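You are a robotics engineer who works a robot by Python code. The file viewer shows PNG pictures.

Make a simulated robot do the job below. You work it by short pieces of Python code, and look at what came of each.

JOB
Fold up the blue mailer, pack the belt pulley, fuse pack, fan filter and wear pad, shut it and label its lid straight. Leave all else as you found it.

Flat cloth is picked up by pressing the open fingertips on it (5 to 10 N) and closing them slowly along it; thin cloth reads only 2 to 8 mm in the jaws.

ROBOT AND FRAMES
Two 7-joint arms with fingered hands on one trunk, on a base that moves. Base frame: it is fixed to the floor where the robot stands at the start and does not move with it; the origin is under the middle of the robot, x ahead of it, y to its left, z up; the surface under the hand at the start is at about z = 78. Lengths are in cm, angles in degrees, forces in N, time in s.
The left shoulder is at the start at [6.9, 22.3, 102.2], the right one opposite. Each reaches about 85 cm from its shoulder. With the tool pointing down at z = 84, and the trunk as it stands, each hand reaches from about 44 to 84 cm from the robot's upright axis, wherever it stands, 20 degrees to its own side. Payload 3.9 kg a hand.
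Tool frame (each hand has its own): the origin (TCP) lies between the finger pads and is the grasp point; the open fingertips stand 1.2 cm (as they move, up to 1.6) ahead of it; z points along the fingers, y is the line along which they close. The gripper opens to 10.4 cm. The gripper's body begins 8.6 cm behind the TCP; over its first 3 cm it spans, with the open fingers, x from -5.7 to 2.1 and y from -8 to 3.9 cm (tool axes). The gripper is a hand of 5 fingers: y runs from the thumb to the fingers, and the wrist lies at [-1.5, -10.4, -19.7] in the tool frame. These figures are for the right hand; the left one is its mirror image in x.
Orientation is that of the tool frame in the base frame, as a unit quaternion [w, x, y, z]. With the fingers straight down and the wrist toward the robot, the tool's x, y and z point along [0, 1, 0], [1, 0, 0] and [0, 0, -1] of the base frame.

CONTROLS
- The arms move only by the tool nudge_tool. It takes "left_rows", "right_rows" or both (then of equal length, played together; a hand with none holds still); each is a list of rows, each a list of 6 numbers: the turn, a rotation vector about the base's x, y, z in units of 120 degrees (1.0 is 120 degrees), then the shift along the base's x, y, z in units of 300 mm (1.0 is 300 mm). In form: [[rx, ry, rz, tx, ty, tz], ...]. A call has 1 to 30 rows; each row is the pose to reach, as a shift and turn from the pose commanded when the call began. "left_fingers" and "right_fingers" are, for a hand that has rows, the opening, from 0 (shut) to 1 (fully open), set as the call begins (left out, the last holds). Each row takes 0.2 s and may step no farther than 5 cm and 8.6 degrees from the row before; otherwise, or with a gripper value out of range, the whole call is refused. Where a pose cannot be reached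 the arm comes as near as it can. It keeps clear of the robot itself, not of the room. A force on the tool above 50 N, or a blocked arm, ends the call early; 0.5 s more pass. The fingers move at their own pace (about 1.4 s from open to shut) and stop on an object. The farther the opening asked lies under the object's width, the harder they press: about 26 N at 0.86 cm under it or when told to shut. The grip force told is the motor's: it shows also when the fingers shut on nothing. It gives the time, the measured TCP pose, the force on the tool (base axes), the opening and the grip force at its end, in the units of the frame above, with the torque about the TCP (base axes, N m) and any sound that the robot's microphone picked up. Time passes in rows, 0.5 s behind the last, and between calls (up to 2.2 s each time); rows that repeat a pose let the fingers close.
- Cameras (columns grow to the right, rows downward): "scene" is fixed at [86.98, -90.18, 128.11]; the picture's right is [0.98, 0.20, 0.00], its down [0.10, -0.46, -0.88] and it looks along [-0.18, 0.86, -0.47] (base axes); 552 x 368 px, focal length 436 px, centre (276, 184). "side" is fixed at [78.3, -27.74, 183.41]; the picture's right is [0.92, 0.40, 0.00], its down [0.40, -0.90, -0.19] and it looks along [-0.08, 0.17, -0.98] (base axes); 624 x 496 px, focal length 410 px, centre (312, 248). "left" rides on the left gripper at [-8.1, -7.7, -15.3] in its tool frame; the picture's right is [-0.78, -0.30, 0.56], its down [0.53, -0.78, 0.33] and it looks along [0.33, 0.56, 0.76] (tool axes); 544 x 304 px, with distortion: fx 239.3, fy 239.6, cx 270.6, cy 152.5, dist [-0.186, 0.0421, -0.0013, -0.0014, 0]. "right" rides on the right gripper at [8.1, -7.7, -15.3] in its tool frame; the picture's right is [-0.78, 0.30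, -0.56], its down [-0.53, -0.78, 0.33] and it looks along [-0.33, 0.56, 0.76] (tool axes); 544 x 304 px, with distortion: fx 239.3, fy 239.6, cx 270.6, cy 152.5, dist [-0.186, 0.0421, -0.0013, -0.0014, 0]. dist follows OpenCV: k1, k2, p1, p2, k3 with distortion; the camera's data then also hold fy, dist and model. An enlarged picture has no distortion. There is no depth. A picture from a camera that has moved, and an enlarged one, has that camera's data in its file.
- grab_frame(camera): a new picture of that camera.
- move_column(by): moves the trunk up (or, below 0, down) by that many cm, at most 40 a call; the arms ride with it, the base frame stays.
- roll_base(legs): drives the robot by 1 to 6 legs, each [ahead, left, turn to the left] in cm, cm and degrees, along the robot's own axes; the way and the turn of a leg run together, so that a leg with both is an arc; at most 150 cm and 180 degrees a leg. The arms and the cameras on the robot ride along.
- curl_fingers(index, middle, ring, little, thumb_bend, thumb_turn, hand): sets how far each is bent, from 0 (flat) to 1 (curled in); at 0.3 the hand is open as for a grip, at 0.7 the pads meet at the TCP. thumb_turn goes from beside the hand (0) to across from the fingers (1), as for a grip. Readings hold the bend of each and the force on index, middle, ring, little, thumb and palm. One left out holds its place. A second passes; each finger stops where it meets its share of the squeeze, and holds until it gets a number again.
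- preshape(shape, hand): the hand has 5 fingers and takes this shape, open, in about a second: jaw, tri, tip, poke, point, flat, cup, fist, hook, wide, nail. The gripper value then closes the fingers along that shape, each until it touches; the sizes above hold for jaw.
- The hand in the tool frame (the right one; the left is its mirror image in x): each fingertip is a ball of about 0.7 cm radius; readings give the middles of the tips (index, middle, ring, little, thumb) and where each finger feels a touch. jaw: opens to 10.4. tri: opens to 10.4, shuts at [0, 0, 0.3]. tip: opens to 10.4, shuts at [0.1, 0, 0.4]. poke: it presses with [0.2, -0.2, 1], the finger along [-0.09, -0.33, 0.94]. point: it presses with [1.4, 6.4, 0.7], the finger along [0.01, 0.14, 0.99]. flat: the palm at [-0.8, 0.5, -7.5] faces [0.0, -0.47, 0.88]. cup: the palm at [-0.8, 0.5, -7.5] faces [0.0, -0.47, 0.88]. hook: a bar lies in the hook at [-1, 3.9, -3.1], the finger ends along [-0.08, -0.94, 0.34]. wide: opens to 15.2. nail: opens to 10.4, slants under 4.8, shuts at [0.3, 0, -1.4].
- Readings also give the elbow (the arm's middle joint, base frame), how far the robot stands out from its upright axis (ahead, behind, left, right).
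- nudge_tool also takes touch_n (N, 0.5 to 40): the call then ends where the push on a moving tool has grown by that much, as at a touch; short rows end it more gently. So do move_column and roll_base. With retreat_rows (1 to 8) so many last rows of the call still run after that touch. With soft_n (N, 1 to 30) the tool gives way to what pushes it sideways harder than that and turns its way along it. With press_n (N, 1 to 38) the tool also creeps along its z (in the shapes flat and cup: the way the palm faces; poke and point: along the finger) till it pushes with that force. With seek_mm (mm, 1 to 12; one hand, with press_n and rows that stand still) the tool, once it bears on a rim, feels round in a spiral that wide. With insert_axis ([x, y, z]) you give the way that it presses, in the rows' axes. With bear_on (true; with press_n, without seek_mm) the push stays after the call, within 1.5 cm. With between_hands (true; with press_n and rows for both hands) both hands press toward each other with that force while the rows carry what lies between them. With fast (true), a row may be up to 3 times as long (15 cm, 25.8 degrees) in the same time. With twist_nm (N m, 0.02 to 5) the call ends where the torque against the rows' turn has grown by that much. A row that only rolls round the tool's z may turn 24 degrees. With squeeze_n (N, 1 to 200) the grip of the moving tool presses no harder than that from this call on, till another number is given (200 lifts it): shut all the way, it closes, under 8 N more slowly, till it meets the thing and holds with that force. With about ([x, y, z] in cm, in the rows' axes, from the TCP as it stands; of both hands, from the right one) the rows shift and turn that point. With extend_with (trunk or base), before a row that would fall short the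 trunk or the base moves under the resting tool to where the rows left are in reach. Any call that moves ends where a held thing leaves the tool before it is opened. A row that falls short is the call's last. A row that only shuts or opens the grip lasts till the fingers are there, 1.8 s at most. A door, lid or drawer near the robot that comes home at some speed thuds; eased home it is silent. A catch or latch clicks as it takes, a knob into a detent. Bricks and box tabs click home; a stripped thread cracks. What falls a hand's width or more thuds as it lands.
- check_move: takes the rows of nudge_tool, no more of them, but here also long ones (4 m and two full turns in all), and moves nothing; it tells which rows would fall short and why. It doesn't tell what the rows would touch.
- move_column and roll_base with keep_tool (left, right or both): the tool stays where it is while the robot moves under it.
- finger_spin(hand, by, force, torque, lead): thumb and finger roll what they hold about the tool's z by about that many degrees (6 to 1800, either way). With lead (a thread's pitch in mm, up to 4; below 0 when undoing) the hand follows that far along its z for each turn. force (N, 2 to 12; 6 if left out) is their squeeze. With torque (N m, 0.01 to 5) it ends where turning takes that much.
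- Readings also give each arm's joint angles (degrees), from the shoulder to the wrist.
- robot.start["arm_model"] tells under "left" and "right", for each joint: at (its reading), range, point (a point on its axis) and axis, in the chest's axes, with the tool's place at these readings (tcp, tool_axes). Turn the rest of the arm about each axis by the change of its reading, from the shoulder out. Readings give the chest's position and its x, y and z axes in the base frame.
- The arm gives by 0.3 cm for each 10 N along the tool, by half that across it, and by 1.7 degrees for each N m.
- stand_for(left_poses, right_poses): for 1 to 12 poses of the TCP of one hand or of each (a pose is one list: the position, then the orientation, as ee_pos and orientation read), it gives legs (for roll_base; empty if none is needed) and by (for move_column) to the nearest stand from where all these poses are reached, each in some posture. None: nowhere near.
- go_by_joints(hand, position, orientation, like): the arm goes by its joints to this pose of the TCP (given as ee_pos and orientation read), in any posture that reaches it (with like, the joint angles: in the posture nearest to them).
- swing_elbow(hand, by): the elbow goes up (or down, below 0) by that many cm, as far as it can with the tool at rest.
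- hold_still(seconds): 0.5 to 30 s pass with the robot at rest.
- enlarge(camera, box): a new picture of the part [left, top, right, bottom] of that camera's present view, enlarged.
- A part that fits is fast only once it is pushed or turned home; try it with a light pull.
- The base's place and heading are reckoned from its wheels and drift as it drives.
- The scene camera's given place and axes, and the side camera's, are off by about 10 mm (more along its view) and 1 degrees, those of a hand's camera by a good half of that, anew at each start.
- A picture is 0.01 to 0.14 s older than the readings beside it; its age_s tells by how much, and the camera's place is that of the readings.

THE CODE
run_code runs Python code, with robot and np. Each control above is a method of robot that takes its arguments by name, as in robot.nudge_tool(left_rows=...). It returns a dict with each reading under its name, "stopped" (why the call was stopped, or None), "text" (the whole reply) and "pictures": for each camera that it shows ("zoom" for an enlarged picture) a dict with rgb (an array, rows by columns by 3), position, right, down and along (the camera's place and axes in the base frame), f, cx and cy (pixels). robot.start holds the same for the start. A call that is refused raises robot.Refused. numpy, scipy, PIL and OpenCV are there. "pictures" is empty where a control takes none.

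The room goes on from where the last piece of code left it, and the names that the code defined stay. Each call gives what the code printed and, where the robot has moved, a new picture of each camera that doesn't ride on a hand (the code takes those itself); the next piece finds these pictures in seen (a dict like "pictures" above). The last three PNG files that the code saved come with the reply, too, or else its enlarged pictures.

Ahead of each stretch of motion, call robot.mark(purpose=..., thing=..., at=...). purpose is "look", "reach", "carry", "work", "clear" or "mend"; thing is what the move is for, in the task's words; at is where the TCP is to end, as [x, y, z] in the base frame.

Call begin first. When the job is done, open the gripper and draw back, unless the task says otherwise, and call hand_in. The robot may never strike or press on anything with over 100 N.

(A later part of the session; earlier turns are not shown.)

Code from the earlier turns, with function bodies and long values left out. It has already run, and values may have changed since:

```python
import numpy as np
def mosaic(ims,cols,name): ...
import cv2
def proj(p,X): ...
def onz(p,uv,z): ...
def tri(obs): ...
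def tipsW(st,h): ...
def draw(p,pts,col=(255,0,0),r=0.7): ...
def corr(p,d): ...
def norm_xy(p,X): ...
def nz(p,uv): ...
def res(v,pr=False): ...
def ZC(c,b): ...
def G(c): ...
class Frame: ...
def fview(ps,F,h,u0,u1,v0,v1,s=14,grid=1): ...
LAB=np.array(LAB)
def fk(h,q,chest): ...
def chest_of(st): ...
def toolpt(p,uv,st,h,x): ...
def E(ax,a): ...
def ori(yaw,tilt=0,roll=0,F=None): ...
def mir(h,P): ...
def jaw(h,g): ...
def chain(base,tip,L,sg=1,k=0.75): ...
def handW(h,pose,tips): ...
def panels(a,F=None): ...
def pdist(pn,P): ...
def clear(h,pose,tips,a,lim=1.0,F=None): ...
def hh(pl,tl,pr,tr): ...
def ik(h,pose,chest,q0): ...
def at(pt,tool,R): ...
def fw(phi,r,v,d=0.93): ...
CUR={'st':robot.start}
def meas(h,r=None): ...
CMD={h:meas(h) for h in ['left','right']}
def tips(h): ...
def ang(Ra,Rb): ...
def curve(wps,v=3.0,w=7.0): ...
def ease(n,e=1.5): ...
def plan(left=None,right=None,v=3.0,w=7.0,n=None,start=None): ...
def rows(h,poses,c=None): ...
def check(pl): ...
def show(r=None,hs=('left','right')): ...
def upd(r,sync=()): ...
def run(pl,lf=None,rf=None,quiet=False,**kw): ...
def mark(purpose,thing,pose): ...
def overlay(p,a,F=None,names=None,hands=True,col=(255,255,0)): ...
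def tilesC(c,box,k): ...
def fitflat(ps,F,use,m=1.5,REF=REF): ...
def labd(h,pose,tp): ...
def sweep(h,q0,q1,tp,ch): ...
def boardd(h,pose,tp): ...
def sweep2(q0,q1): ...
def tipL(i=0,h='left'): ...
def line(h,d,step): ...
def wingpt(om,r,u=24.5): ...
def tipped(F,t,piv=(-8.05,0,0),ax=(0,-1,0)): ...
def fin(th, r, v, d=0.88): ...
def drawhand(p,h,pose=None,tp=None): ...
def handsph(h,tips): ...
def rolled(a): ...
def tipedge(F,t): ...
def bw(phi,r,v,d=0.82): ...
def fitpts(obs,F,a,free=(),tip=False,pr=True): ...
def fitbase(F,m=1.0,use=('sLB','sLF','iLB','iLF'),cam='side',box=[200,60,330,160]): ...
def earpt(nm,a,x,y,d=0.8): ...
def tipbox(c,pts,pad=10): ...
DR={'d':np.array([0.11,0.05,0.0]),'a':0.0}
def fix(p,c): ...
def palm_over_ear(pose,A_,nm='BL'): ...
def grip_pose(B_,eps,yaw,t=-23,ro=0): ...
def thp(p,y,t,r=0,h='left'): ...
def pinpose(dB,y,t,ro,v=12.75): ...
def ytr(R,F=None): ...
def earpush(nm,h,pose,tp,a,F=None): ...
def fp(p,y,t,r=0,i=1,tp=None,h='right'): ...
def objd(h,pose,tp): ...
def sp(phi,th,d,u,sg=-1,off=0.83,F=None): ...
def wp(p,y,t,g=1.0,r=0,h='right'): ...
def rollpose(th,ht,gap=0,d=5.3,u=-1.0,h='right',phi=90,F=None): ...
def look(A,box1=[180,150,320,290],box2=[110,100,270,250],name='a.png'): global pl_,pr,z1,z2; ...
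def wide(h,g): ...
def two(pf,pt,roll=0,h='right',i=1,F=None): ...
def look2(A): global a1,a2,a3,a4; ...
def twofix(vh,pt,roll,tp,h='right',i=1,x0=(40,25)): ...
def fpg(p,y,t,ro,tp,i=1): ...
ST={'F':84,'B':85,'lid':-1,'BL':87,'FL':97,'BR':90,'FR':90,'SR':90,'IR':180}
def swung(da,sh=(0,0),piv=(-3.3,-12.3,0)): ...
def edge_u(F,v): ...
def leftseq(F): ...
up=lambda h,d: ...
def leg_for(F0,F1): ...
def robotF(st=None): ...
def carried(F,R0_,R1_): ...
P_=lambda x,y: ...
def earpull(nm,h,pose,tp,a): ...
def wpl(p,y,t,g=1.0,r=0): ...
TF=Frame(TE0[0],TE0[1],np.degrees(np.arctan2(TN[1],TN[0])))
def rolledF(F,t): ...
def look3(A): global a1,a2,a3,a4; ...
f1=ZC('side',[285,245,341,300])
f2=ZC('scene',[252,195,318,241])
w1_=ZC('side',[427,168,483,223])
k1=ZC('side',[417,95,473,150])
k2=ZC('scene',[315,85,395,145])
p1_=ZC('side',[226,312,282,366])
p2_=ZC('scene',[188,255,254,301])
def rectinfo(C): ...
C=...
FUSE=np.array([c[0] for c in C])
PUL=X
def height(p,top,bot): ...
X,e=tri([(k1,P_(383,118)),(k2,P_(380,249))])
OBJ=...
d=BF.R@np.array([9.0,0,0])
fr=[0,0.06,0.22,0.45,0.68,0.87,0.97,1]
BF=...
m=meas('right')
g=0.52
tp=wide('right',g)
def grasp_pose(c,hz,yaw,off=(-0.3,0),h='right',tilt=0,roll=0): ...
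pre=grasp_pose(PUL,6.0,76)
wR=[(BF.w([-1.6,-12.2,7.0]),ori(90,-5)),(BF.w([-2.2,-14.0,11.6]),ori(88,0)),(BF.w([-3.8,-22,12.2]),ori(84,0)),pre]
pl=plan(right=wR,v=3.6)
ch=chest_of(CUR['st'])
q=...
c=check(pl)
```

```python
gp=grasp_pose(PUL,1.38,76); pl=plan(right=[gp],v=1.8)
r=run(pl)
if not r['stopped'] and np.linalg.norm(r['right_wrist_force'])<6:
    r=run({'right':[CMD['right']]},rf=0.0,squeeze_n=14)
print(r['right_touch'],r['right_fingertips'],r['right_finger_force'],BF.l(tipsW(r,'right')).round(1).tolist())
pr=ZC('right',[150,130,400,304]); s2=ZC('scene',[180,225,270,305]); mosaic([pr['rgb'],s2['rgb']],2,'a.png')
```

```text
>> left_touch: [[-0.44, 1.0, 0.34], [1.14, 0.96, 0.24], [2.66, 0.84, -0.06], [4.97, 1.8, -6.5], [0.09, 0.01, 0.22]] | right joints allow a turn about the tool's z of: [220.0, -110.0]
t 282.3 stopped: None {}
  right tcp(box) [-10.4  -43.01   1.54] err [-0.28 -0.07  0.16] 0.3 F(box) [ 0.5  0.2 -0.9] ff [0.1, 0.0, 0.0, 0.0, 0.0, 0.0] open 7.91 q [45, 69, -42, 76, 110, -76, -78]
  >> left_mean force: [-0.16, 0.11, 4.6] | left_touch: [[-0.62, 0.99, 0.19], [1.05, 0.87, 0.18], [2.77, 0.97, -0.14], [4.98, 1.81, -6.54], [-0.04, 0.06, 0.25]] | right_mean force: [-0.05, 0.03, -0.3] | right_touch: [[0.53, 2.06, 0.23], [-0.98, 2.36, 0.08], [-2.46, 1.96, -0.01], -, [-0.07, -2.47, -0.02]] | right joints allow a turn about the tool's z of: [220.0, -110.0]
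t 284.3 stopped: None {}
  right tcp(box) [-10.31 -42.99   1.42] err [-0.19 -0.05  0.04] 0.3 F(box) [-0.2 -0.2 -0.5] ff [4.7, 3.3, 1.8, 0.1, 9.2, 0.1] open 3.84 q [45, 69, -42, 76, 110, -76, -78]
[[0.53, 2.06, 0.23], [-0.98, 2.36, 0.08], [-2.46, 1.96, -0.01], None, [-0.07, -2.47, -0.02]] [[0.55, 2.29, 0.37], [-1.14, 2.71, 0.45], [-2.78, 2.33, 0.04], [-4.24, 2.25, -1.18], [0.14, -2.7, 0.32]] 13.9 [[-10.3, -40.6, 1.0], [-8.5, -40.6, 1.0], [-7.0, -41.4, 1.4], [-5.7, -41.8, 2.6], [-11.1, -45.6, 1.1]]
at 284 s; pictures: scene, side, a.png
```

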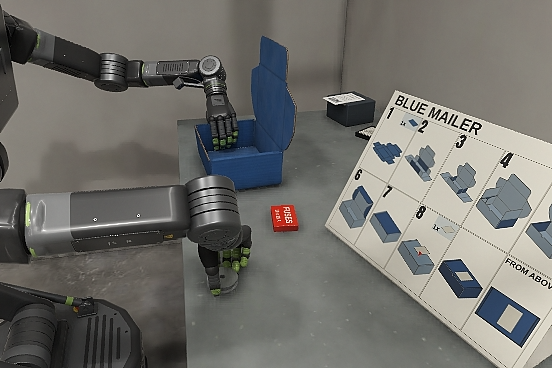

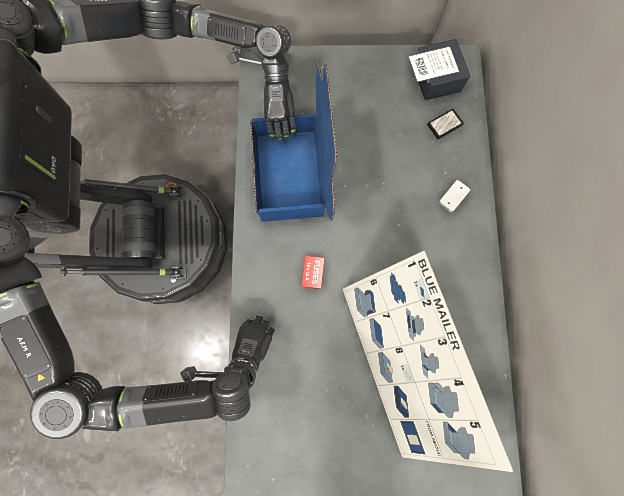

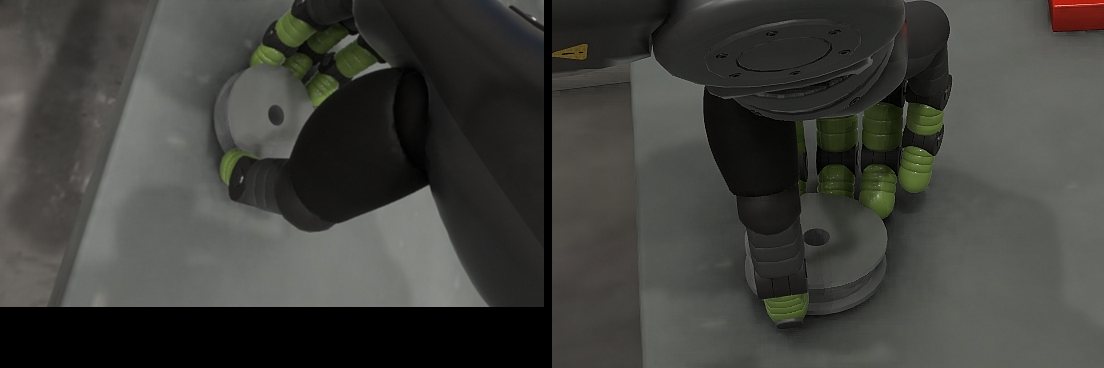

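```python
tp=tips('right'); m=meas('right'); pc=np.array([-0.8,-0.05,0])
put=at(BF.w([-2.5,-4.4,1.72]),pc,ori(88,0,0))
wR=[(CMD['right'][0]+BF.R@[0.3,1.5,4.5],CMD['right'][1]),(BF.w([-6.5,-26,11.5]),ori(82,0)),(BF.w([-4.0,-11,12.3]),ori(87,0)),(put[0]+BF.R@[0,-0.2,7.0],put[1]),(put[0]+[0,0,0.9],put[1],2.0)]
pl=plan(right=wR,v=3.8); tpo=wide('right',0.42)
for p_ in pl['right']: print(BF.l(p_[0]).round(1),clear('right',p_,tp,ST,1.5),hh(meas('left'),tips('left'),p_,tp)[0])
print('open',clear('right',put,tpo,ST,1.5),hh(meas('left'),tips('left'),put,tpo))
c=check(pl)
if 'every row is in reach' in c['text']:
    mark('carry','belt pulley',put)
    r=run(pl); print(r['right_touch'])
    if not r['stopped']:
        r=run(line('right',[0,0,-1.3],0.45),touch_n=2.5); print(BF.l(tipsW(r,'right')).round(1).tolist())
    pr=G('right'); pl_=G('left'); s1=ZC('side',[235,100,345,240]); mosaic([pr['rgb'],pl_['rgb'],s1['rgb']],2,'a.png')
```

```text
[-10.1 -42.7   2.8] {} 46.0
[ -9.8 -41.3   6.1] {} 44.8
[ -9.3 -38.8   7.9] {} 42.5
[ -8.5 -35.3   9.5] {} 39.1
[ -7.6 -31.2  10.6] {} 35.3
[ -6.7 -27.2  11.4] {} 31.5
[ -6.  -23.5  11.7] {} 28.0
[ -5.3 -19.7  12. ] {} 24.4
[ -4.7 -15.9  12.2] {} 20.8
[ -4.2 -12.2  12.3] {} 17.3
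[-3.7 -8.2 11.6] {} 13.3
[-3.3 -4.8  9.3] {} 9.3
[-3.3 -4.4  7.3] {} 8.3
[-3.3 -4.4  5.4] {} 7.6
[-3.3 -4.3  3.3] {} 7.1
[-3.3 -4.3  2.6] {'base': ('middle3', 1.25)} 7.0
open {'base': ('middle3', 0.03), 'table': ('middle3', 0.29)} (6.6, 'middle1', 'middle1')
check: every row is in reach
right fingertips at the last pose, as now bent (base frame): [[52.0, 4.3, 80.1], [53.4, 5.4, 80.1], [55.1, 5.8, 80.5], [56.3, 6.3, 81.8], [54.6, 0.0, 80.3]]
  >> left_touch: [[-0.53, 1.03, 0.33], [1.13, 0.9, 0.2], [2.71, 0.92, -0.07], [4.89, 1.85, -6.52], [-0.04, 0.08, 0.23]] | right_touch: [[0.5, 1.84, 0.19], [-0.96, 2.27, 0.41], [-2.49, 1.82, -0.06], -, [-0.12, -2.5, 0.0]] | right joints allow a turn about the tool's z of: [130.0, -80.0]
t 288.6 stopped: None {}
  right tcp(box) [-3.46 -4.43  2.7 ] err [-0.16 -0.11  0.08] 0.2 F(box) [ 1.   0.2 -0.4] ff [7.6, 6.0, 3.2, 0.0, 13.9, 0.0] open 3.48 q [65, 25, -58, 77, 85, -72, -46]
[[0.5, 1.84, 0.19], [-0.96, 2.27, 0.41], [-2.49, 1.82, -0.06], None, [-0.12, -2.5, 0.0]]
  >> left_touch: [[-0.6, 1.04, 0.35], [1.16, 0.88, 0.24], [2.74, 0.86, -0.15], [4.75, 1.86, -6.42], [-0.03, 0.02, 0.21]] | right_touch: [[0.5, 1.89, 0.16], [-1.02, 2.31, 0.4], [-2.5, 1.78, -0.01], -, [-0.07, -2.45, 0.04]] | right joints allow a turn about the tool's z of: [130.0, -70.0] | stopped in row 3 (right hand): the force on the tool changed by as much as was asked; the commanded pose now lies on the row's line, as far along as the tool got
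t 290.0 stopped: stopped in row 3 (right hand): the force on the tool changed by as much as was asked; the commanded pose now lies on the row's line, as far along as the tool got {}
  right tcp(box) [-3.42 -4.45  1.55] err [0. 0. 0.] 0.0 F(box) [ 1.4 -0.4  0.1] ff [7.5, 6.7, 3.4, 0.1, 14.4, 0.0] open 3.47 q [64, 25, -58, 76, 85, -71, -47]
[[-4.0, -2.4, 1.2], [-2.2, -1.9, 1.1], [-0.6, -2.3, 1.6], [0.9, -2.6, 2.8], [-3.6, -7.2, 1.2]]
at 290 s; pictures: scene, side, a.png
```

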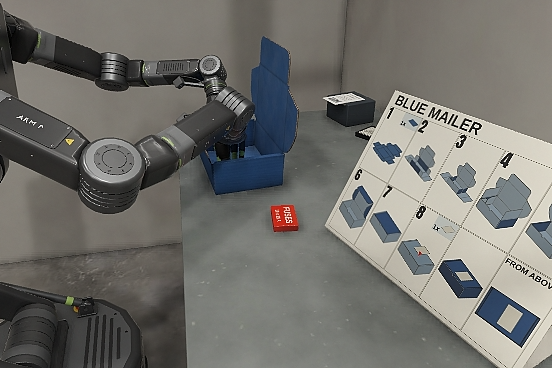

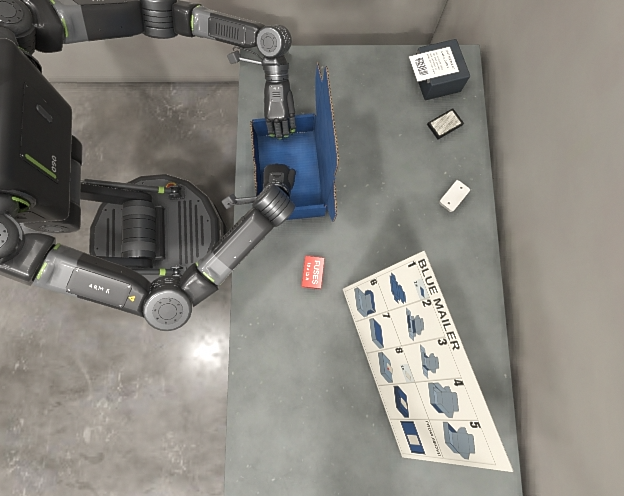

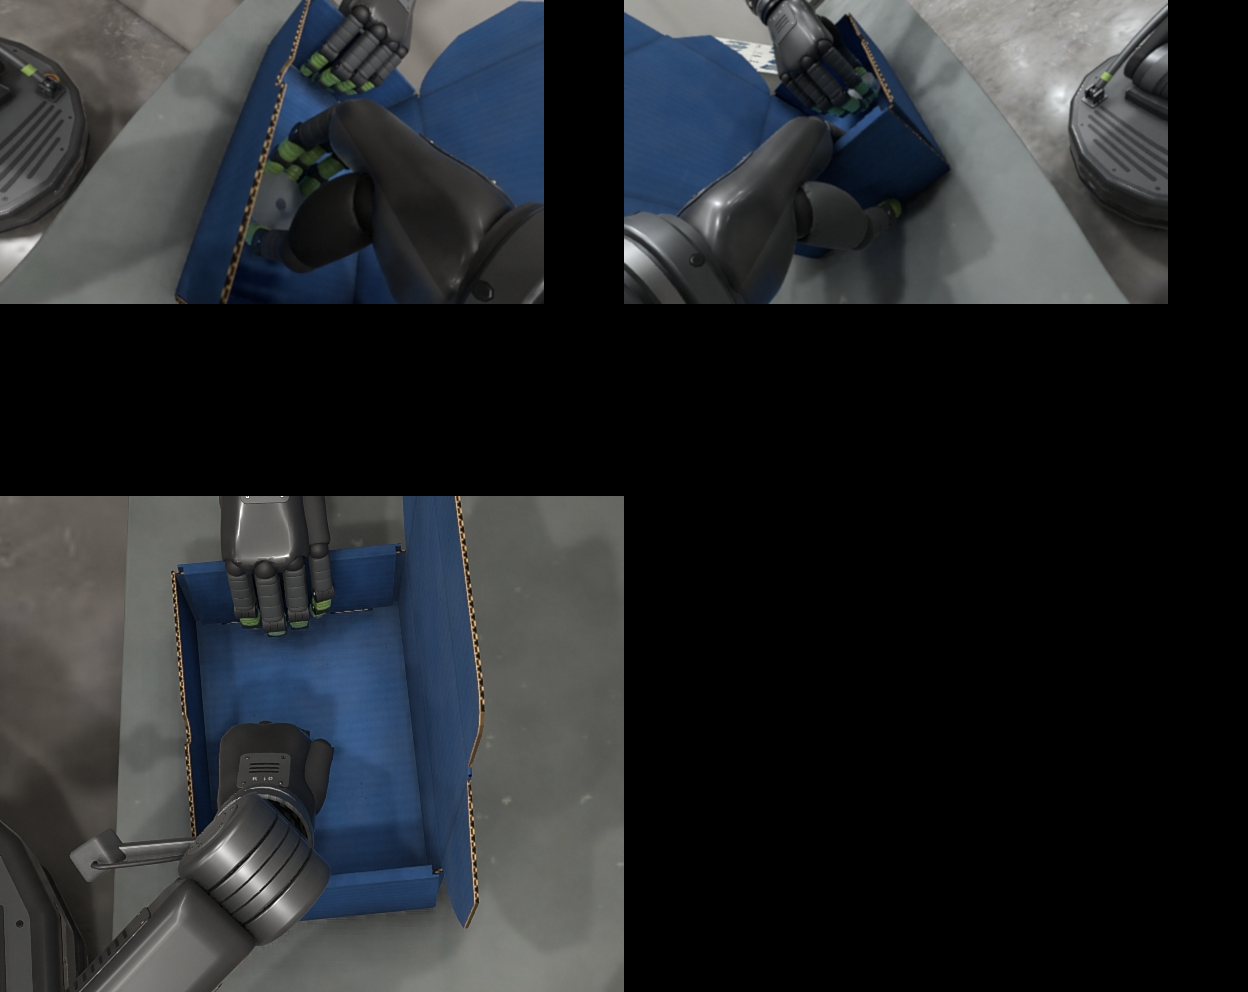

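```python
oS=[(s1,P_(174,77),'F',(7.95,-12.3)),(s1,P_(403,51),'B',(7.95,12.3)),(s1,P_(441,375),'B',(7.95,-12.3)),(s1,P_(435,410),'base',(8.2,-12.73)),(s1,P_(397,111),'base',(7.92,11.85,.13))]
Fs,As=fitpts(oS,BF,ST,('B',)); print(BF.l(Fs.o).round(2),Fs.a-BF.a)
mosaic([overlay(s1,ST,Fs),overlay(pr,ST,Fs),overlay(pl_,ST,Fs)],2,'a.png')
```

```text
fit [55.05  8.6  30.6  87.71] res [0.23 0.17 0.11 0.07 0.07]
[0.66 0.28 0.  ] 3.179005062592477
at 290 s; pictures: a.png
```

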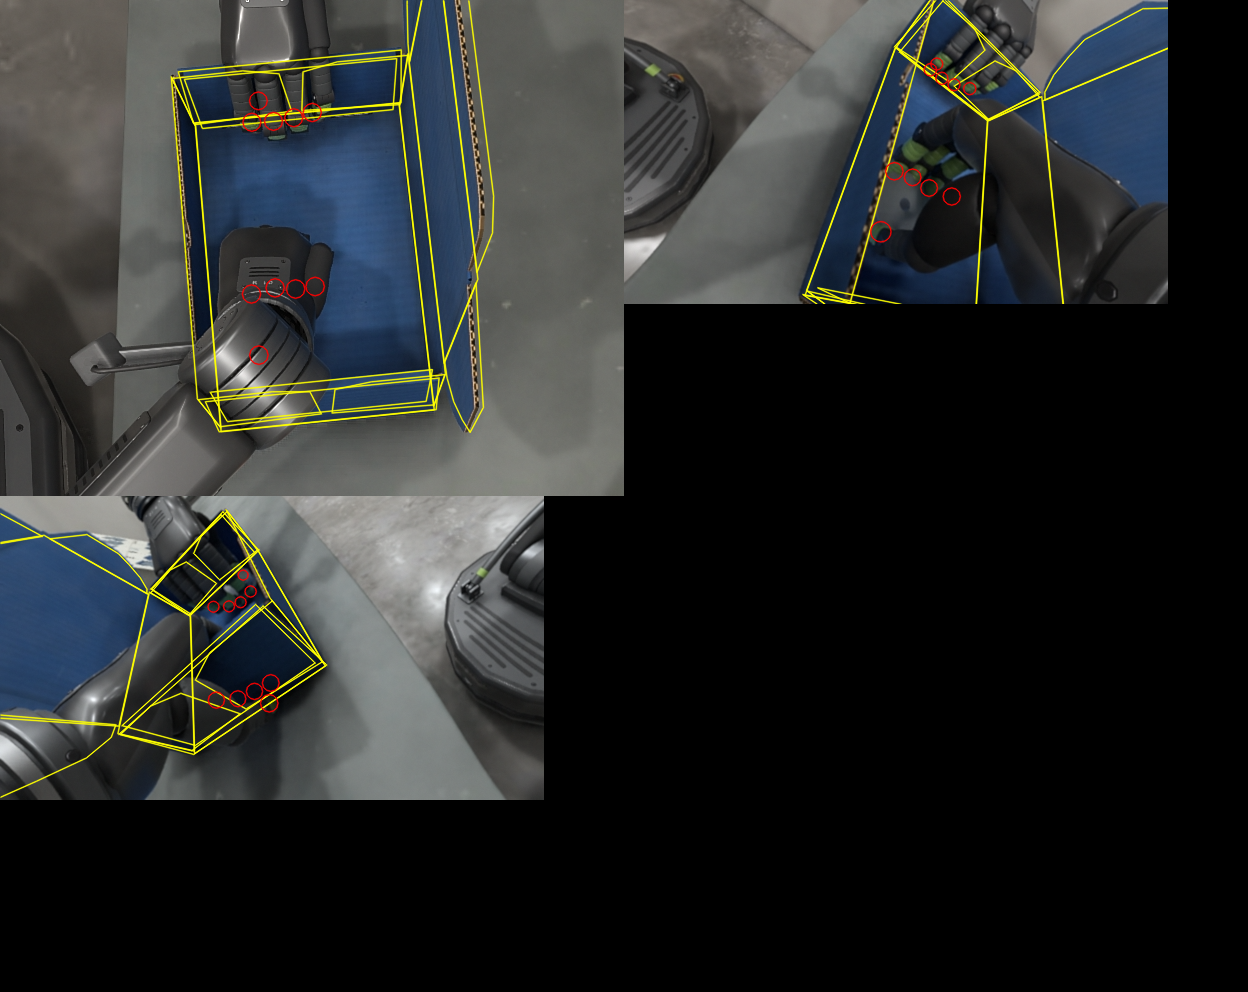

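```python
BF=Frame(55.05,8.6,30.6); ST['B']=86.5
CMD['right']=meas('right'); m=CMD['right']; fy=108.0-BF.a
preF=grasp_pose(FUSE.mean(0),6.5,fy,(-0.35,0),roll=-5); gF=grasp_pose(FUSE.mean(0),1.35,fy,(-0.35,0),roll=-5)
wR=[(m[0]+[0,0,6.5],m[1],3.0),(BF.w([-3.6,-7.5,11.3]),ori(84,0,-1)),(BF.w([-1.5,-17,12.2]),ori(81,0,-3)),preF]
pl=plan(right=wR,v=3.6); tp=wide('right',0.46); q=np.array(CUR['st']['right_joint angles']); ch=chest_of(CUR['st'])
for p_ in pl['right']+[gF]:
    q,er=ik('right',p_,ch,q); print(BF.l(p_[0]).round(1),clear('right',p_,tp,ST,1.5),boardd('right',p_,wide('right',0.7)),q.round(),round(er,1))
c=check({'right':pl['right']+[gF]})
```

```text
[-4.3 -4.5  2.6] {'base': ('middle3', 1.0), 'table': ('middle3', 1.26)} 22.1 [ 65.  25. -58.  76.  85. -72. -47.] 0.0
[-4.3 -4.5  5.7] {} 23.2 [ 67.  25. -57.  78.  86. -75. -44.] 0.0
[-4.3 -4.6  8.6] {} 24.1 [ 70.  26. -56.  79.  87. -77. -42.] 0.0
[-3.6 -7.3 11.2] {} 23.7 [ 72.  29. -55.  80.  89. -80. -43.] 0.0
[ -3.  -10.5  11.8] {} 22.6 [ 72.  32. -53.  79.  90. -81. -45.] 0.0
[ -2.2 -14.3  12.1] {} 20.4 [ 72.  35. -52.  78.  92. -82. -49.] 0.0
[ -1.3 -17.7  12.2] {} 18.0 [ 72.  37. -51.  75.  93. -82. -53.] 0.0
[ -0.1 -20.8  11.4] {} 15.7 [ 72.  39. -50.  71.  93. -83. -57.] 0.0
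[  1.2 -23.8   9.7] {} 13.2 [ 71.  39. -50.  65.  93. -82. -63.] 0.0
[  2.6 -26.6   7.4] {} 10.6 [ 71.  38. -49.  57.  93. -81. -70.] 0.0
[  3.1 -27.5   6.5] {} 9.7 [ 71.  37. -49.  54.  93. -81. -73.] 0.0
[  3.1 -27.5   1.3] {'table': ('index3', -0.04)} 7.8 [ 67.  35. -50.  50.  93. -77. -78.] 0.0
check: every row is in reach
right fingertips at the last pose, as now bent (base frame): [[70.5, -11.7, 78.8], [72.0, -10.8, 78.9], [73.5, -10.6, 79.5], [74.9, -10.4, 80.8], [72.5, -16.2, 78.9]]
at 290 s; pictures: scene, side
```

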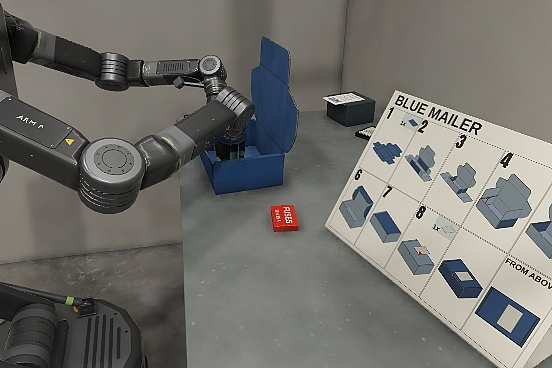

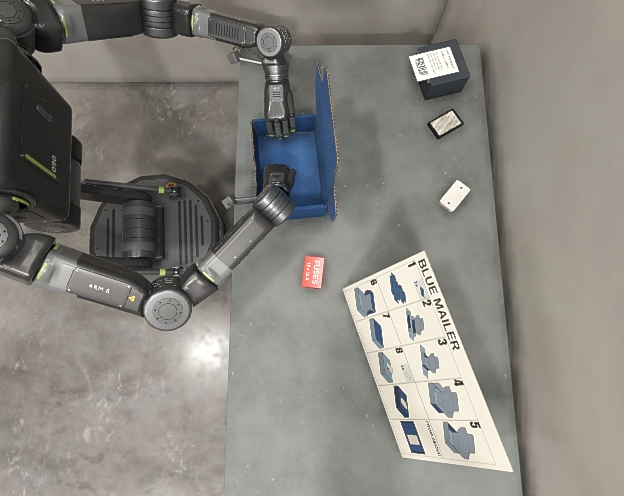

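```python
mark('clear','belt pulley',wR[1])
r=run({'right':[CMD['right'],CMD['right']]+pl['right'][:5]},rf=0.46,quiet=True)
mark('reach','fuse pack',gF)
r=run(plan(right=wR[2:],v=3.0),rf=0.70); print(r['right_fingertips'],ytr(meas('right')[1]))
def poly(p,Q,h='right'):
    im=np.ascontiguousarray(p['rgb']).copy(); cv2.polylines(im,[np.round(proj(p,np.array(Q))*8).astype(np.int32)],True,(255,255,0),1,cv2.LINE_AA,3); return draw({**p,'rgb':im},tipsW(CUR['st'],h))
pr=ZC('right',[150,110,400,304]); s2=ZC('scene',[220,150,340,260]); s1=ZC('side',[235,100,345,240])
mosaic([poly(pr,FUSE),poly(s2,FUSE),overlay(s1,ST)],2,'a.png')
```

```text
>> left_touch: [[-0.58, 0.99, 0.2], [1.09, 0.9, 0.16], [2.73, 0.83, -0.14], [4.76, 1.84, -6.4], [0.0, -0.02, 0.22]] | right joints allow a turn about the tool's z of: [220.0, -110.0]
  >> left_touch: [[-0.67, 0.99, 0.35], [1.09, 0.97, 0.14], [2.73, 0.81, -0.14], [4.97, 1.7, -6.35], [0.0, 0.05, 0.14]] | right joints allow a turn about the tool's z of: [210.0, -30.0]
t 295.1 stopped: None {}
  right tcp(box) [  2.89 -27.39   6.4 ] err [-0.23  0.11 -0.07] 0.1 F(box) [ 0.4 -0.5 -0.3] ff [0.0, 0.0, 0.0, 0.1, 0.1, 0.0] open 10.48 q [70, 38, -48, 56, 92, -81, -72]
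[[0.63, 6.07, 0.3], [-1.1, 6.04, 0.34], [-2.81, 6.04, -0.05], [-4.37, 5.74, -2.0], [0.02, -6.1, 0.01]] [77.4 -0.1 -5.1]
at 295 s; pictures: scene, side, a.png
```

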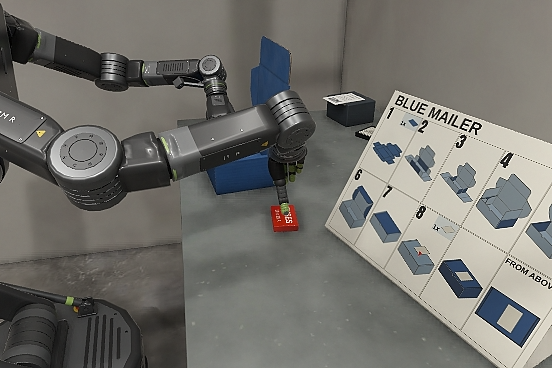

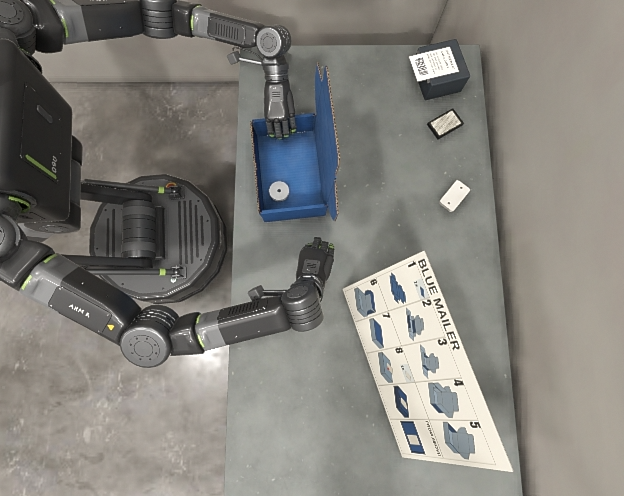

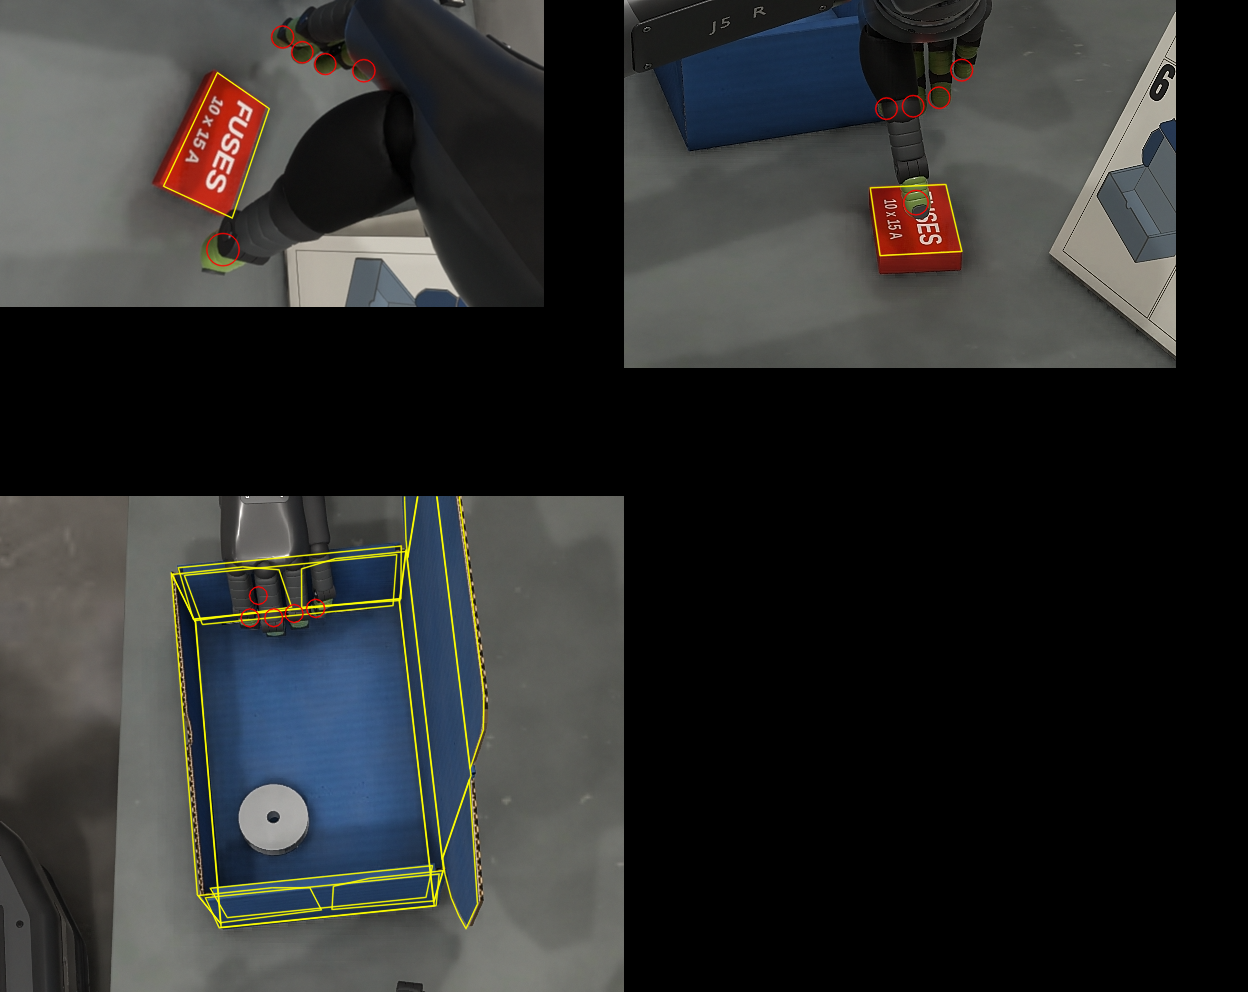

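```python
gF=grasp_pose(FUSE.mean(0),1.3,fy,(-0.35,0),roll=-5,tilt=1.2); r=run(plan(right=[gF],v=1.7))
if not r['stopped'] and np.linalg.norm(r['right_wrist_force'])<6:
    r=run({'right':[CMD['right']]},rf=0.0,squeeze_n=12)
print(r['right_touch'],r['right_fingertips'],r['right_finger_force'],BF.l(tipsW(r,'right')).round(1).tolist())
pr=ZC('right',[150,110,400,304]); s2=ZC('scene',[240,170,330,250]); mosaic([poly(pr,FUSE),poly(s2,FUSE)],2,'a.png')
X=onz(s1,P_(273,321),79.76); print('pulley in box',BF.l(X).round(1))
```

```text
>> left_touch: [[-0.62, 0.97, 0.29], [1.0, 0.93, 0.14], [2.77, 0.82, -0.11], [4.83, 1.72, -6.45], [-0.03, 0.06, 0.23]] | right joints allow a turn about the tool's z of: [210.0, -20.0]
t 296.6 stopped: None {}
  right tcp(box) [  3.11 -27.47   1.23] err [-0.02  0.03 -0.04] 0.3 F(box) [0.4 0.6 0.6] ff [0.0, 0.0, 0.1, 0.0, 0.0, 0.0] open 10.48 q [66, 35, -47, 50, 92, -77, -78]
  >> left_mean force: [0.54, 0.3, 1.35] | left_touch: [[-0.62, 0.98, 0.29], [1.01, 0.9, 0.18], [2.72, 0.82, -0.07], [4.84, 1.69, -6.45], [0.0, -0.02, 0.34]] | right_mean force: [-0.28, -0.15, -0.11] | right_touch: [[0.54, 3.9, 0.41], [-1.08, 3.87, 0.39], [-2.74, 3.92, 0.02], -, [0.04, -4.07, 0.31]] | right joints allow a turn about the tool's z of: [210.0, -20.0]
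t 298.4 stopped: None {}
  right tcp(box) [  3.09 -27.5    1.21] err [-0.04 -0.01 -0.06] 0.4 F(box) [ 0.3 -0.9  0.2] ff [2.6, 1.4, 0.9, 0.0, 4.9, 0.0] open 7.91 q [66, 35, -47, 50, 92, -77, -78]
[[0.54, 3.9, 0.41], [-1.08, 3.87, 0.39], [-2.74, 3.92, 0.02], None, [0.04, -4.07, 0.31]] [[0.6, 4.55, 0.47], [-1.11, 4.55, 0.41], [-2.75, 4.52, -0.04], [-4.33, 5.1, -1.56], [0.04, -4.67, 0.22]] 12.1 [[3.5, -22.9, 0.8], [5.2, -23.3, 1.0], [6.8, -23.7, 1.6], [8.3, -23.5, 3.2], [2.0, -32.1, 0.9]]
pulley in box [-3.3 -5.   1.8]
at 298 s; pictures: scene, side, a.png
```

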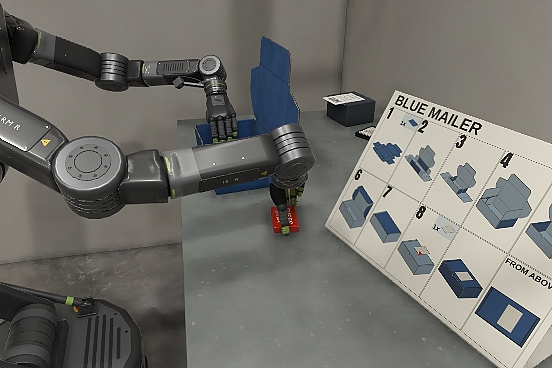

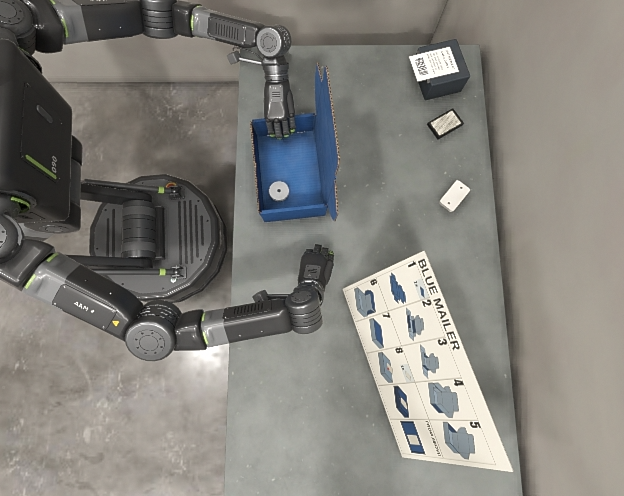

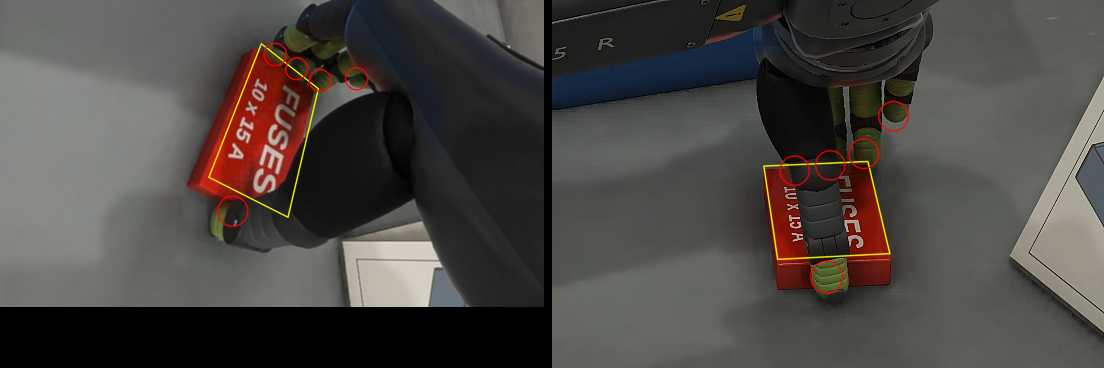

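```python
print(ST, DR, OBJ, FUSE, PUL, LAB)
show()
```

```text
{'F': 85, 'B': 86.5, 'lid': -1, 'BL': 90, 'FL': 90, 'BR': 90, 'FR': 90, 'SR': 90, 'IR': 180, 'SL': 90, 'IL': 180} {'d': array([0.16, 0.34, 0.  ]), 'a': 0.4} {'pulley': (array([ 65.67922976, -34.65333918,  79.48406833]), 2.8), 'fuse': (array([ 72.06809071, -13.36616285,  79.46121478]), 4.8), 'filter': (array([88.1, 39.7, 79.3]), 5.0), 'pad': (array([97.92, 21.15, 79.1 ]), 4.6)} [[ 70.92911657 -17.9349304   79.50312063]
 [ 75.60273893 -16.32774953  79.46275552]
 [ 73.21209614  -8.83664194  79.43597646]
 [ 68.52841119 -10.36532953  79.44300651]] [ 65.67922976 -34.65333918  79.48406833] [[71.7756493  49.16875321 85.68043804]
 [80.62417021 56.38791636 85.6460819 ]
 [85.40397055 50.40078377 85.70108926]
 [76.51309671 43.31872747 85.55354355]]
t 298.4 stopped: None {'heard': 'click, click'}
  left tcp(box) [-2.91 12.97  1.39] err [ 0.02 -0.    0.03] 1.1 F(box) [-1.  -0.6  0.7] ff [11.2, 2.2, 1.7, 1.7, 16.4, 0.0] open 1.24 q [61, 29, -51, 66, 99, -77, -72]
  right tcp(box) [  3.09 -27.5    1.21] err [-0.04 -0.01 -0.06] 0.4 F(box) [ 0.3 -0.9  0.2] ff [2.6, 1.4, 0.9, 0.0, 4.9, 0.0] open 7.91 q [66, 35, -47, 50, 92, -77, -78]
at 298 s; pictures: none, as the robot has not moved
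```

```python
s1=G('side'); s2=G('scene'); pr=G('right'); pl_=G('left')
mosaic([overlay(s1,ST),overlay(s2,ST),overlay(pr,ST),overlay(pl_,ST)],2,'a.png')
print(CUR['st']['text'])
```

```text
time_s: 298.4
left_ee_pos: [45.94, 18.28, 79.39]
left_orientation: [0.086, 0.969, 0.231, 0.023]
left_wrist_force: [-0.6, -1.0, 0.7]
left_mean force: [0.54, 0.3, 1.35]
left_moment: [0.2, 0.06, -0.08]
left_opening: 1.24
left_finger_force: 20.5
left_shape: wide
left_bend: [0.65, 0.65, 0.66, 0.63, 0.74, 1.0]
left_finger forces: [11.2, 2.2, 1.7, 1.7, 16.4, 0.0]
left_fingertips: [[-0.48, 1.36, 0.36], [1.1, 1.45, 0.3], [2.83, 1.29, 0.04], [4.22, 1.92, -1.23], [-0.07, -0.57, 0.13]]
left_touch: [[-0.62, 0.98, 0.29], [1.01, 0.9, 0.18], [2.72, 0.82, -0.07], [4.84, 1.69, -6.45], [0.0, -0.02, 0.34]]
left_joint angles: [61.2, 29.1, -50.9, 65.8, 99.0, -77.2, -71.7]
left_elbow: [10.88, 26.88, 95.69]
right_ee_pos: [71.71, -13.5, 79.21]
right_orientation: [0.041, -0.155, 0.987, 0.014]
right_wrist_force: [0.7, -0.6, 0.2]
right_mean force: [-0.28, -0.15, -0.11]
right_moment: [0.01, 0.03, 0.02]
right_opening: 7.91
right_finger_force: 12.1
right_shape: wide
right_bend: [0.41, 0.41, 0.41, 0.38, 0.39, 0.99]
right_finger forces: [2.6, 1.4, 0.9, 0.0, 4.9, 0.0]
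right_fingertips: [[0.6, 4.55, 0.47], [-1.11, 4.55, 0.41], [-2.75, 4.52, -0.04], [-4.33, 5.1, -1.56], [0.04, -4.67, 0.22]]
right_touch: [[0.54, 3.9, 0.41], [-1.08, 3.87, 0.39], [-2.74, 3.92, 0.02], -, [0.04, -4.07, 0.31]]
right_joint angles: [66.1, 35.3, -47.4, 50.1, 92.0, -77.4, -77.8]
right_elbow: [48.93, -40.12, 98.78]
right joints allow a turn about the tool's z of: [210.0, -20.0]
trunk travel left (down, up): [-23.2, 15.9]
robot x, y, heading: [4.37, -19.17, 29.8]
stands out: [67.4, 40.1, 44.7, 47.8]
chest position: [4.27, -19.5, 111.49]
chest axes: [[0.8625, 0.4971, -0.095], [-0.4993, 0.8664, 0.0006], [0.0826, 0.047, 0.9955]]
at 298 s; pictures: a.png
```

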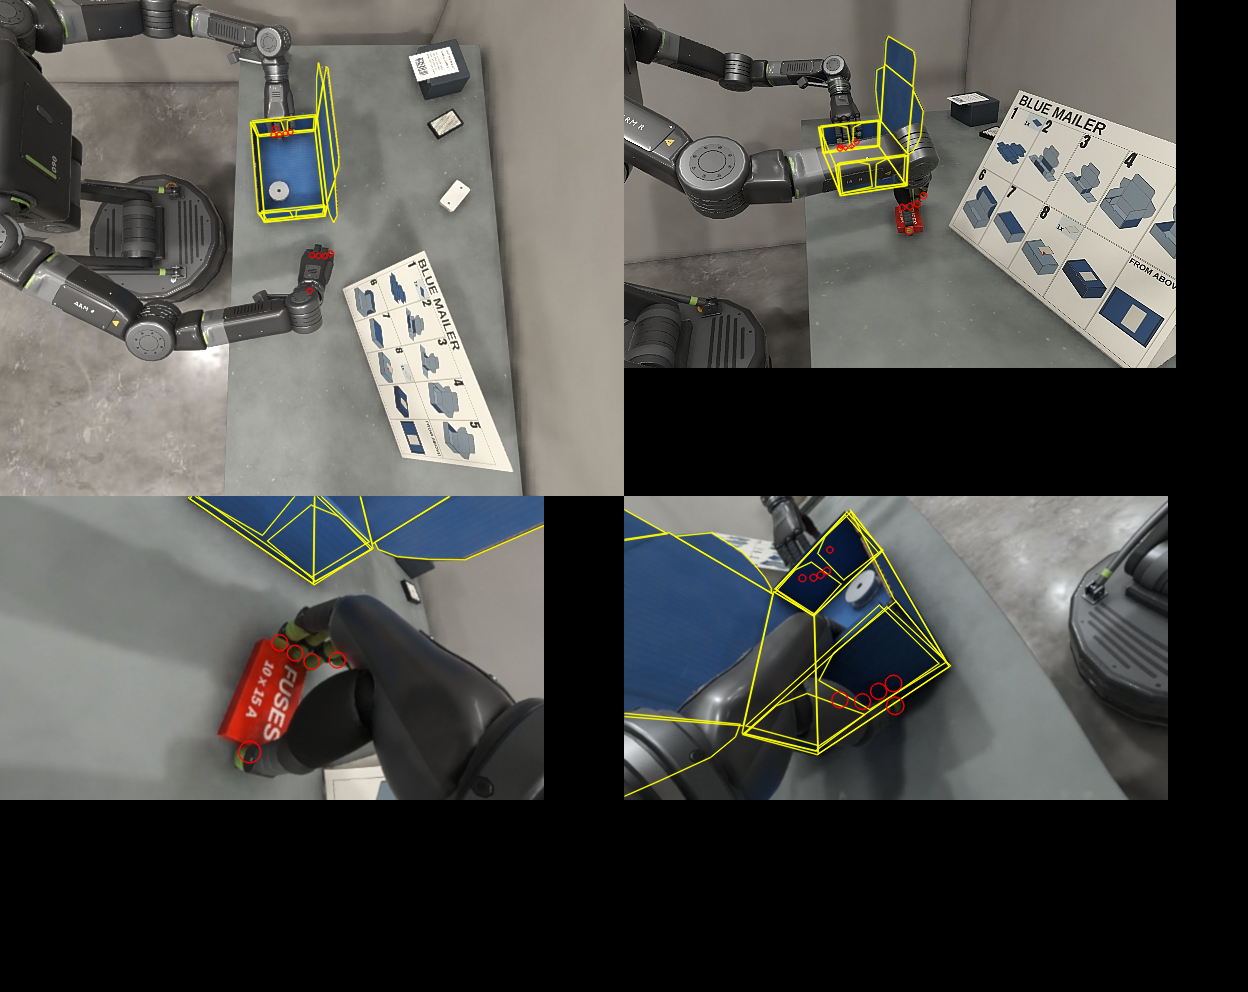

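```python
CMD['right']=meas('right')
tp=tips('right')
p0=BF.l(CMD['right'][0])
def gp(u,v,h,yaw=90,tilt=1.2,roll=-5,hand='right',off=(-0.35,0)):
    R_=ori(yaw,tilt,roll); return at(BF.w([u,v,h]),mir(hand,[off[0],off[1],0]),R_)
W=[(CMD['right'][0]+[-0.1,-0.05,1.8],CMD['right'][1],1.0), gp(1.2,-25.5,8,80)+(2.5,), gp(0.3,-19,12.5,85), gp(0.5,-9,13,89), gp(1.6,-4.2,10,90), gp(2.4,-3.95,5,90)+(2.0,), gp(2.5,-3.9,2.4,90)+(1.2,)]
pl=plan(right=W)
for p in pl['right']:
    print(BF.l(p[0]).round(1),clear('right',p,tp,ST,1.5),hh(CMD['left'],tips('left'),p,tp)[0],boardd('right',p,tp))
check(pl)
for g in (0.55,0.6,0.65): print(g,clear('right',gp(2.5,-3.9,1.47),wide('right',g),ST,1.5))
```

```text
[  3.1 -27.5   1.4] {'table': ('index3', 0.3)} 30.2 7.6
[  3.  -27.5   2.4] {'table': ('index3', 1.3)} 30.2 7.8
[  2.7 -27.3   3.9] {} 30.0 8.6
[  1.7 -26.4   6.3] {} 29.1 10.5
[  0.7 -25.1   8.4] {} 28.1 12.5
[  0.2 -22.9  10.6] {} 26.3 14.3
[  0.  -20.1  12.2] {} 23.9 16.1
[ -0.1 -17.3  12.6] {} 21.3 17.6
[ -0.2 -14.2  12.8] {} 18.3 19.5
[ -0.1 -11.1  12.9] {} 15.4 20.3
[ 0.3 -8.2 12.9] {} 12.8 20.9
[ 1.  -5.2 11.2] {} 9.7 21.1
[ 1.4 -4.1  9.3] {} 8.1 20.7
[ 1.7 -4.   7.2] {} 7.4 19.8
[ 2.  -4.   5.2] {'B': ('little3', 1.49)} 7.0 19.0
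[ 2.1 -3.9  3.8] {'B': ('little3', 1.33), 'lid': ('little2', 1.39)} 6.8 18.5
[ 2.1 -3.9  2.7] {'base': ('index3', 1.33), 'B': ('little3', 1.22), 'lid': ('little1', 1.31)} 6.5 18.2
[ 2.2 -3.9  2.4] {'base': ('index3', 1.02), 'B': ('little3', 1.2), 'lid': ('little1', 1.32), 'table': ('index3', 1.28)} 6.5 18.1
check: every row is in reach
right fingertips at the last pose, as now bent (base frame): [[56.1, 9.9, 79.9], [57.5, 10.8, 80.1], [58.9, 11.6, 80.7], [59.9, 12.7, 82.4], [61.2, 2.4, 79.9]]
0.55 {'base': ('thumb3', -0.04), 'B': ('little3', 1.12), 'lid': ('little1', 1.32), 'WR': ('wrist', 1.45), 'table': ('thumb3', 0.22)}
0.6 {'base': ('thumb3', 0.05), 'B': ('little3', 1.14), 'lid': ('little1', 1.32), 'WR': ('wrist', 1.45), 'IR': ('thumb2', 1.28), 'table': ('thumb3', 0.31)}
0.65 {'base': ('thumb3', 0.17), 'B': ('little3', 1.16), 'BR': ('thumb2', 1.3), 'lid': ('little1', 1.32), 'WR': ('wrist', 1.45), 'IR': ('thumb2', 0.95), 'table': ('thumb3', 0.43)}
at 298 s; pictures: scene, side
```

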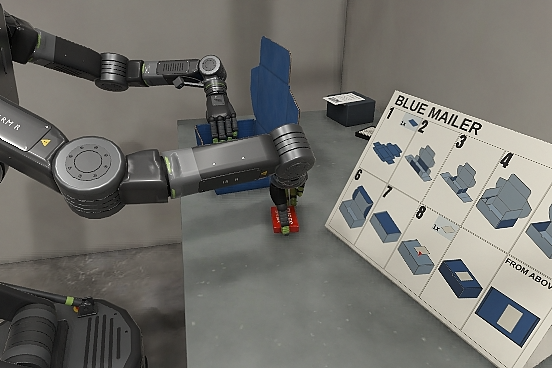

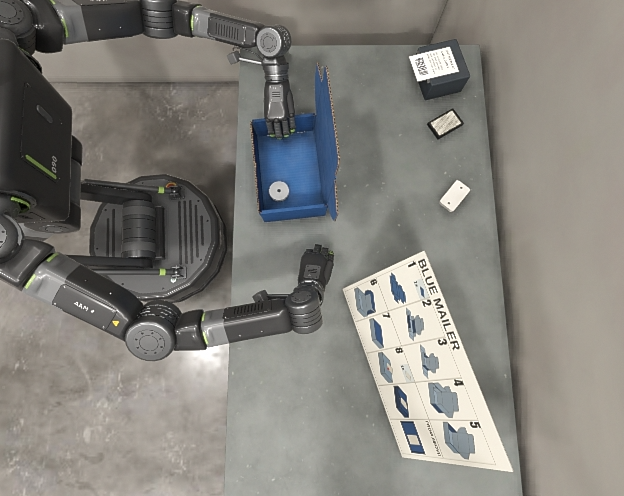

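```python
end=gp(2.55,-3.9,1.45)
mark('carry','fuse pack',end)
r=run(pl)
if not r['stopped']:
    r=run({'right':[gp(2.55,-3.9,h) for h in (2.1,1.85,1.65,1.5,1.4)]},touch_n=2.5)
print(r['right_fingertips'])
look(ST,[230,100,350,240],[170,90,320,240])
```

```text
>> left_touch: [[-0.67, 1.0, 0.23], [0.99, 0.87, 0.23], [2.7, 0.82, -0.16], [4.76, 1.65, -6.46], [-0.05, 0.01, 0.24]] | right_touch: [[0.59, 3.81, 0.35], [-1.16, 3.88, 0.34], [-2.82, 3.85, 0.07], -, [0.01, -4.18, 0.31]] | right joints allow a turn about the tool's z of: [190.0, -30.0]
t 302.4 stopped: None {}
  right tcp(box) [ 2.14 -3.89  2.18] err [-0.01  0.01 -0.19] 0.2 F(box) [-0.1  0.5 -0.6] ff [5.2, 3.0, 2.3, 0.1, 10.6, 0.1] open 7.76 q [69, 16, -55, 55, 86, -73, -66]
  >> left_touch: [[-0.62, 1.01, 0.27], [0.98, 0.9, 0.21], [2.68, 0.72, -0.04], [4.76, 1.7, -6.36], [0.02, -0.02, 0.21]] | right_touch: [[0.6, 3.91, 0.4], [-1.09, 3.92, 0.42], [-2.77, 3.92, 0.07], -, [0.08, -4.24, 0.38]] | right joints allow a turn about the tool's z of: [190.0, -30.0] | stopped in row 5 (right hand): the force on the tool changed by as much as was asked; the commanded pose now lies on the row's line, as far along as the tool got
t 304.1 stopped: stopped in row 5 (right hand): the force on the tool changed by as much as was asked; the commanded pose now lies on the row's line, as far along as the tool got {}
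  right tcp(box) [ 2.1  -3.83  1.58] err [0. 0. 0.] 0.0 F(box) [-0.7  0.6  0.8] ff [5.5, 3.0, 2.0, 0.0, 11.4, 0.0] open 7.68 q [69, 16, -57, 55, 87, -72, -66]
[[0.56, 4.38, 0.37], [-1.1, 4.4, 0.39], [-2.8, 4.3, 0.05], [-4.23, 4.2, -1.31], [-0.04, -4.5, 0.33]]
at 304 s; pictures: scene, side, a.png
```

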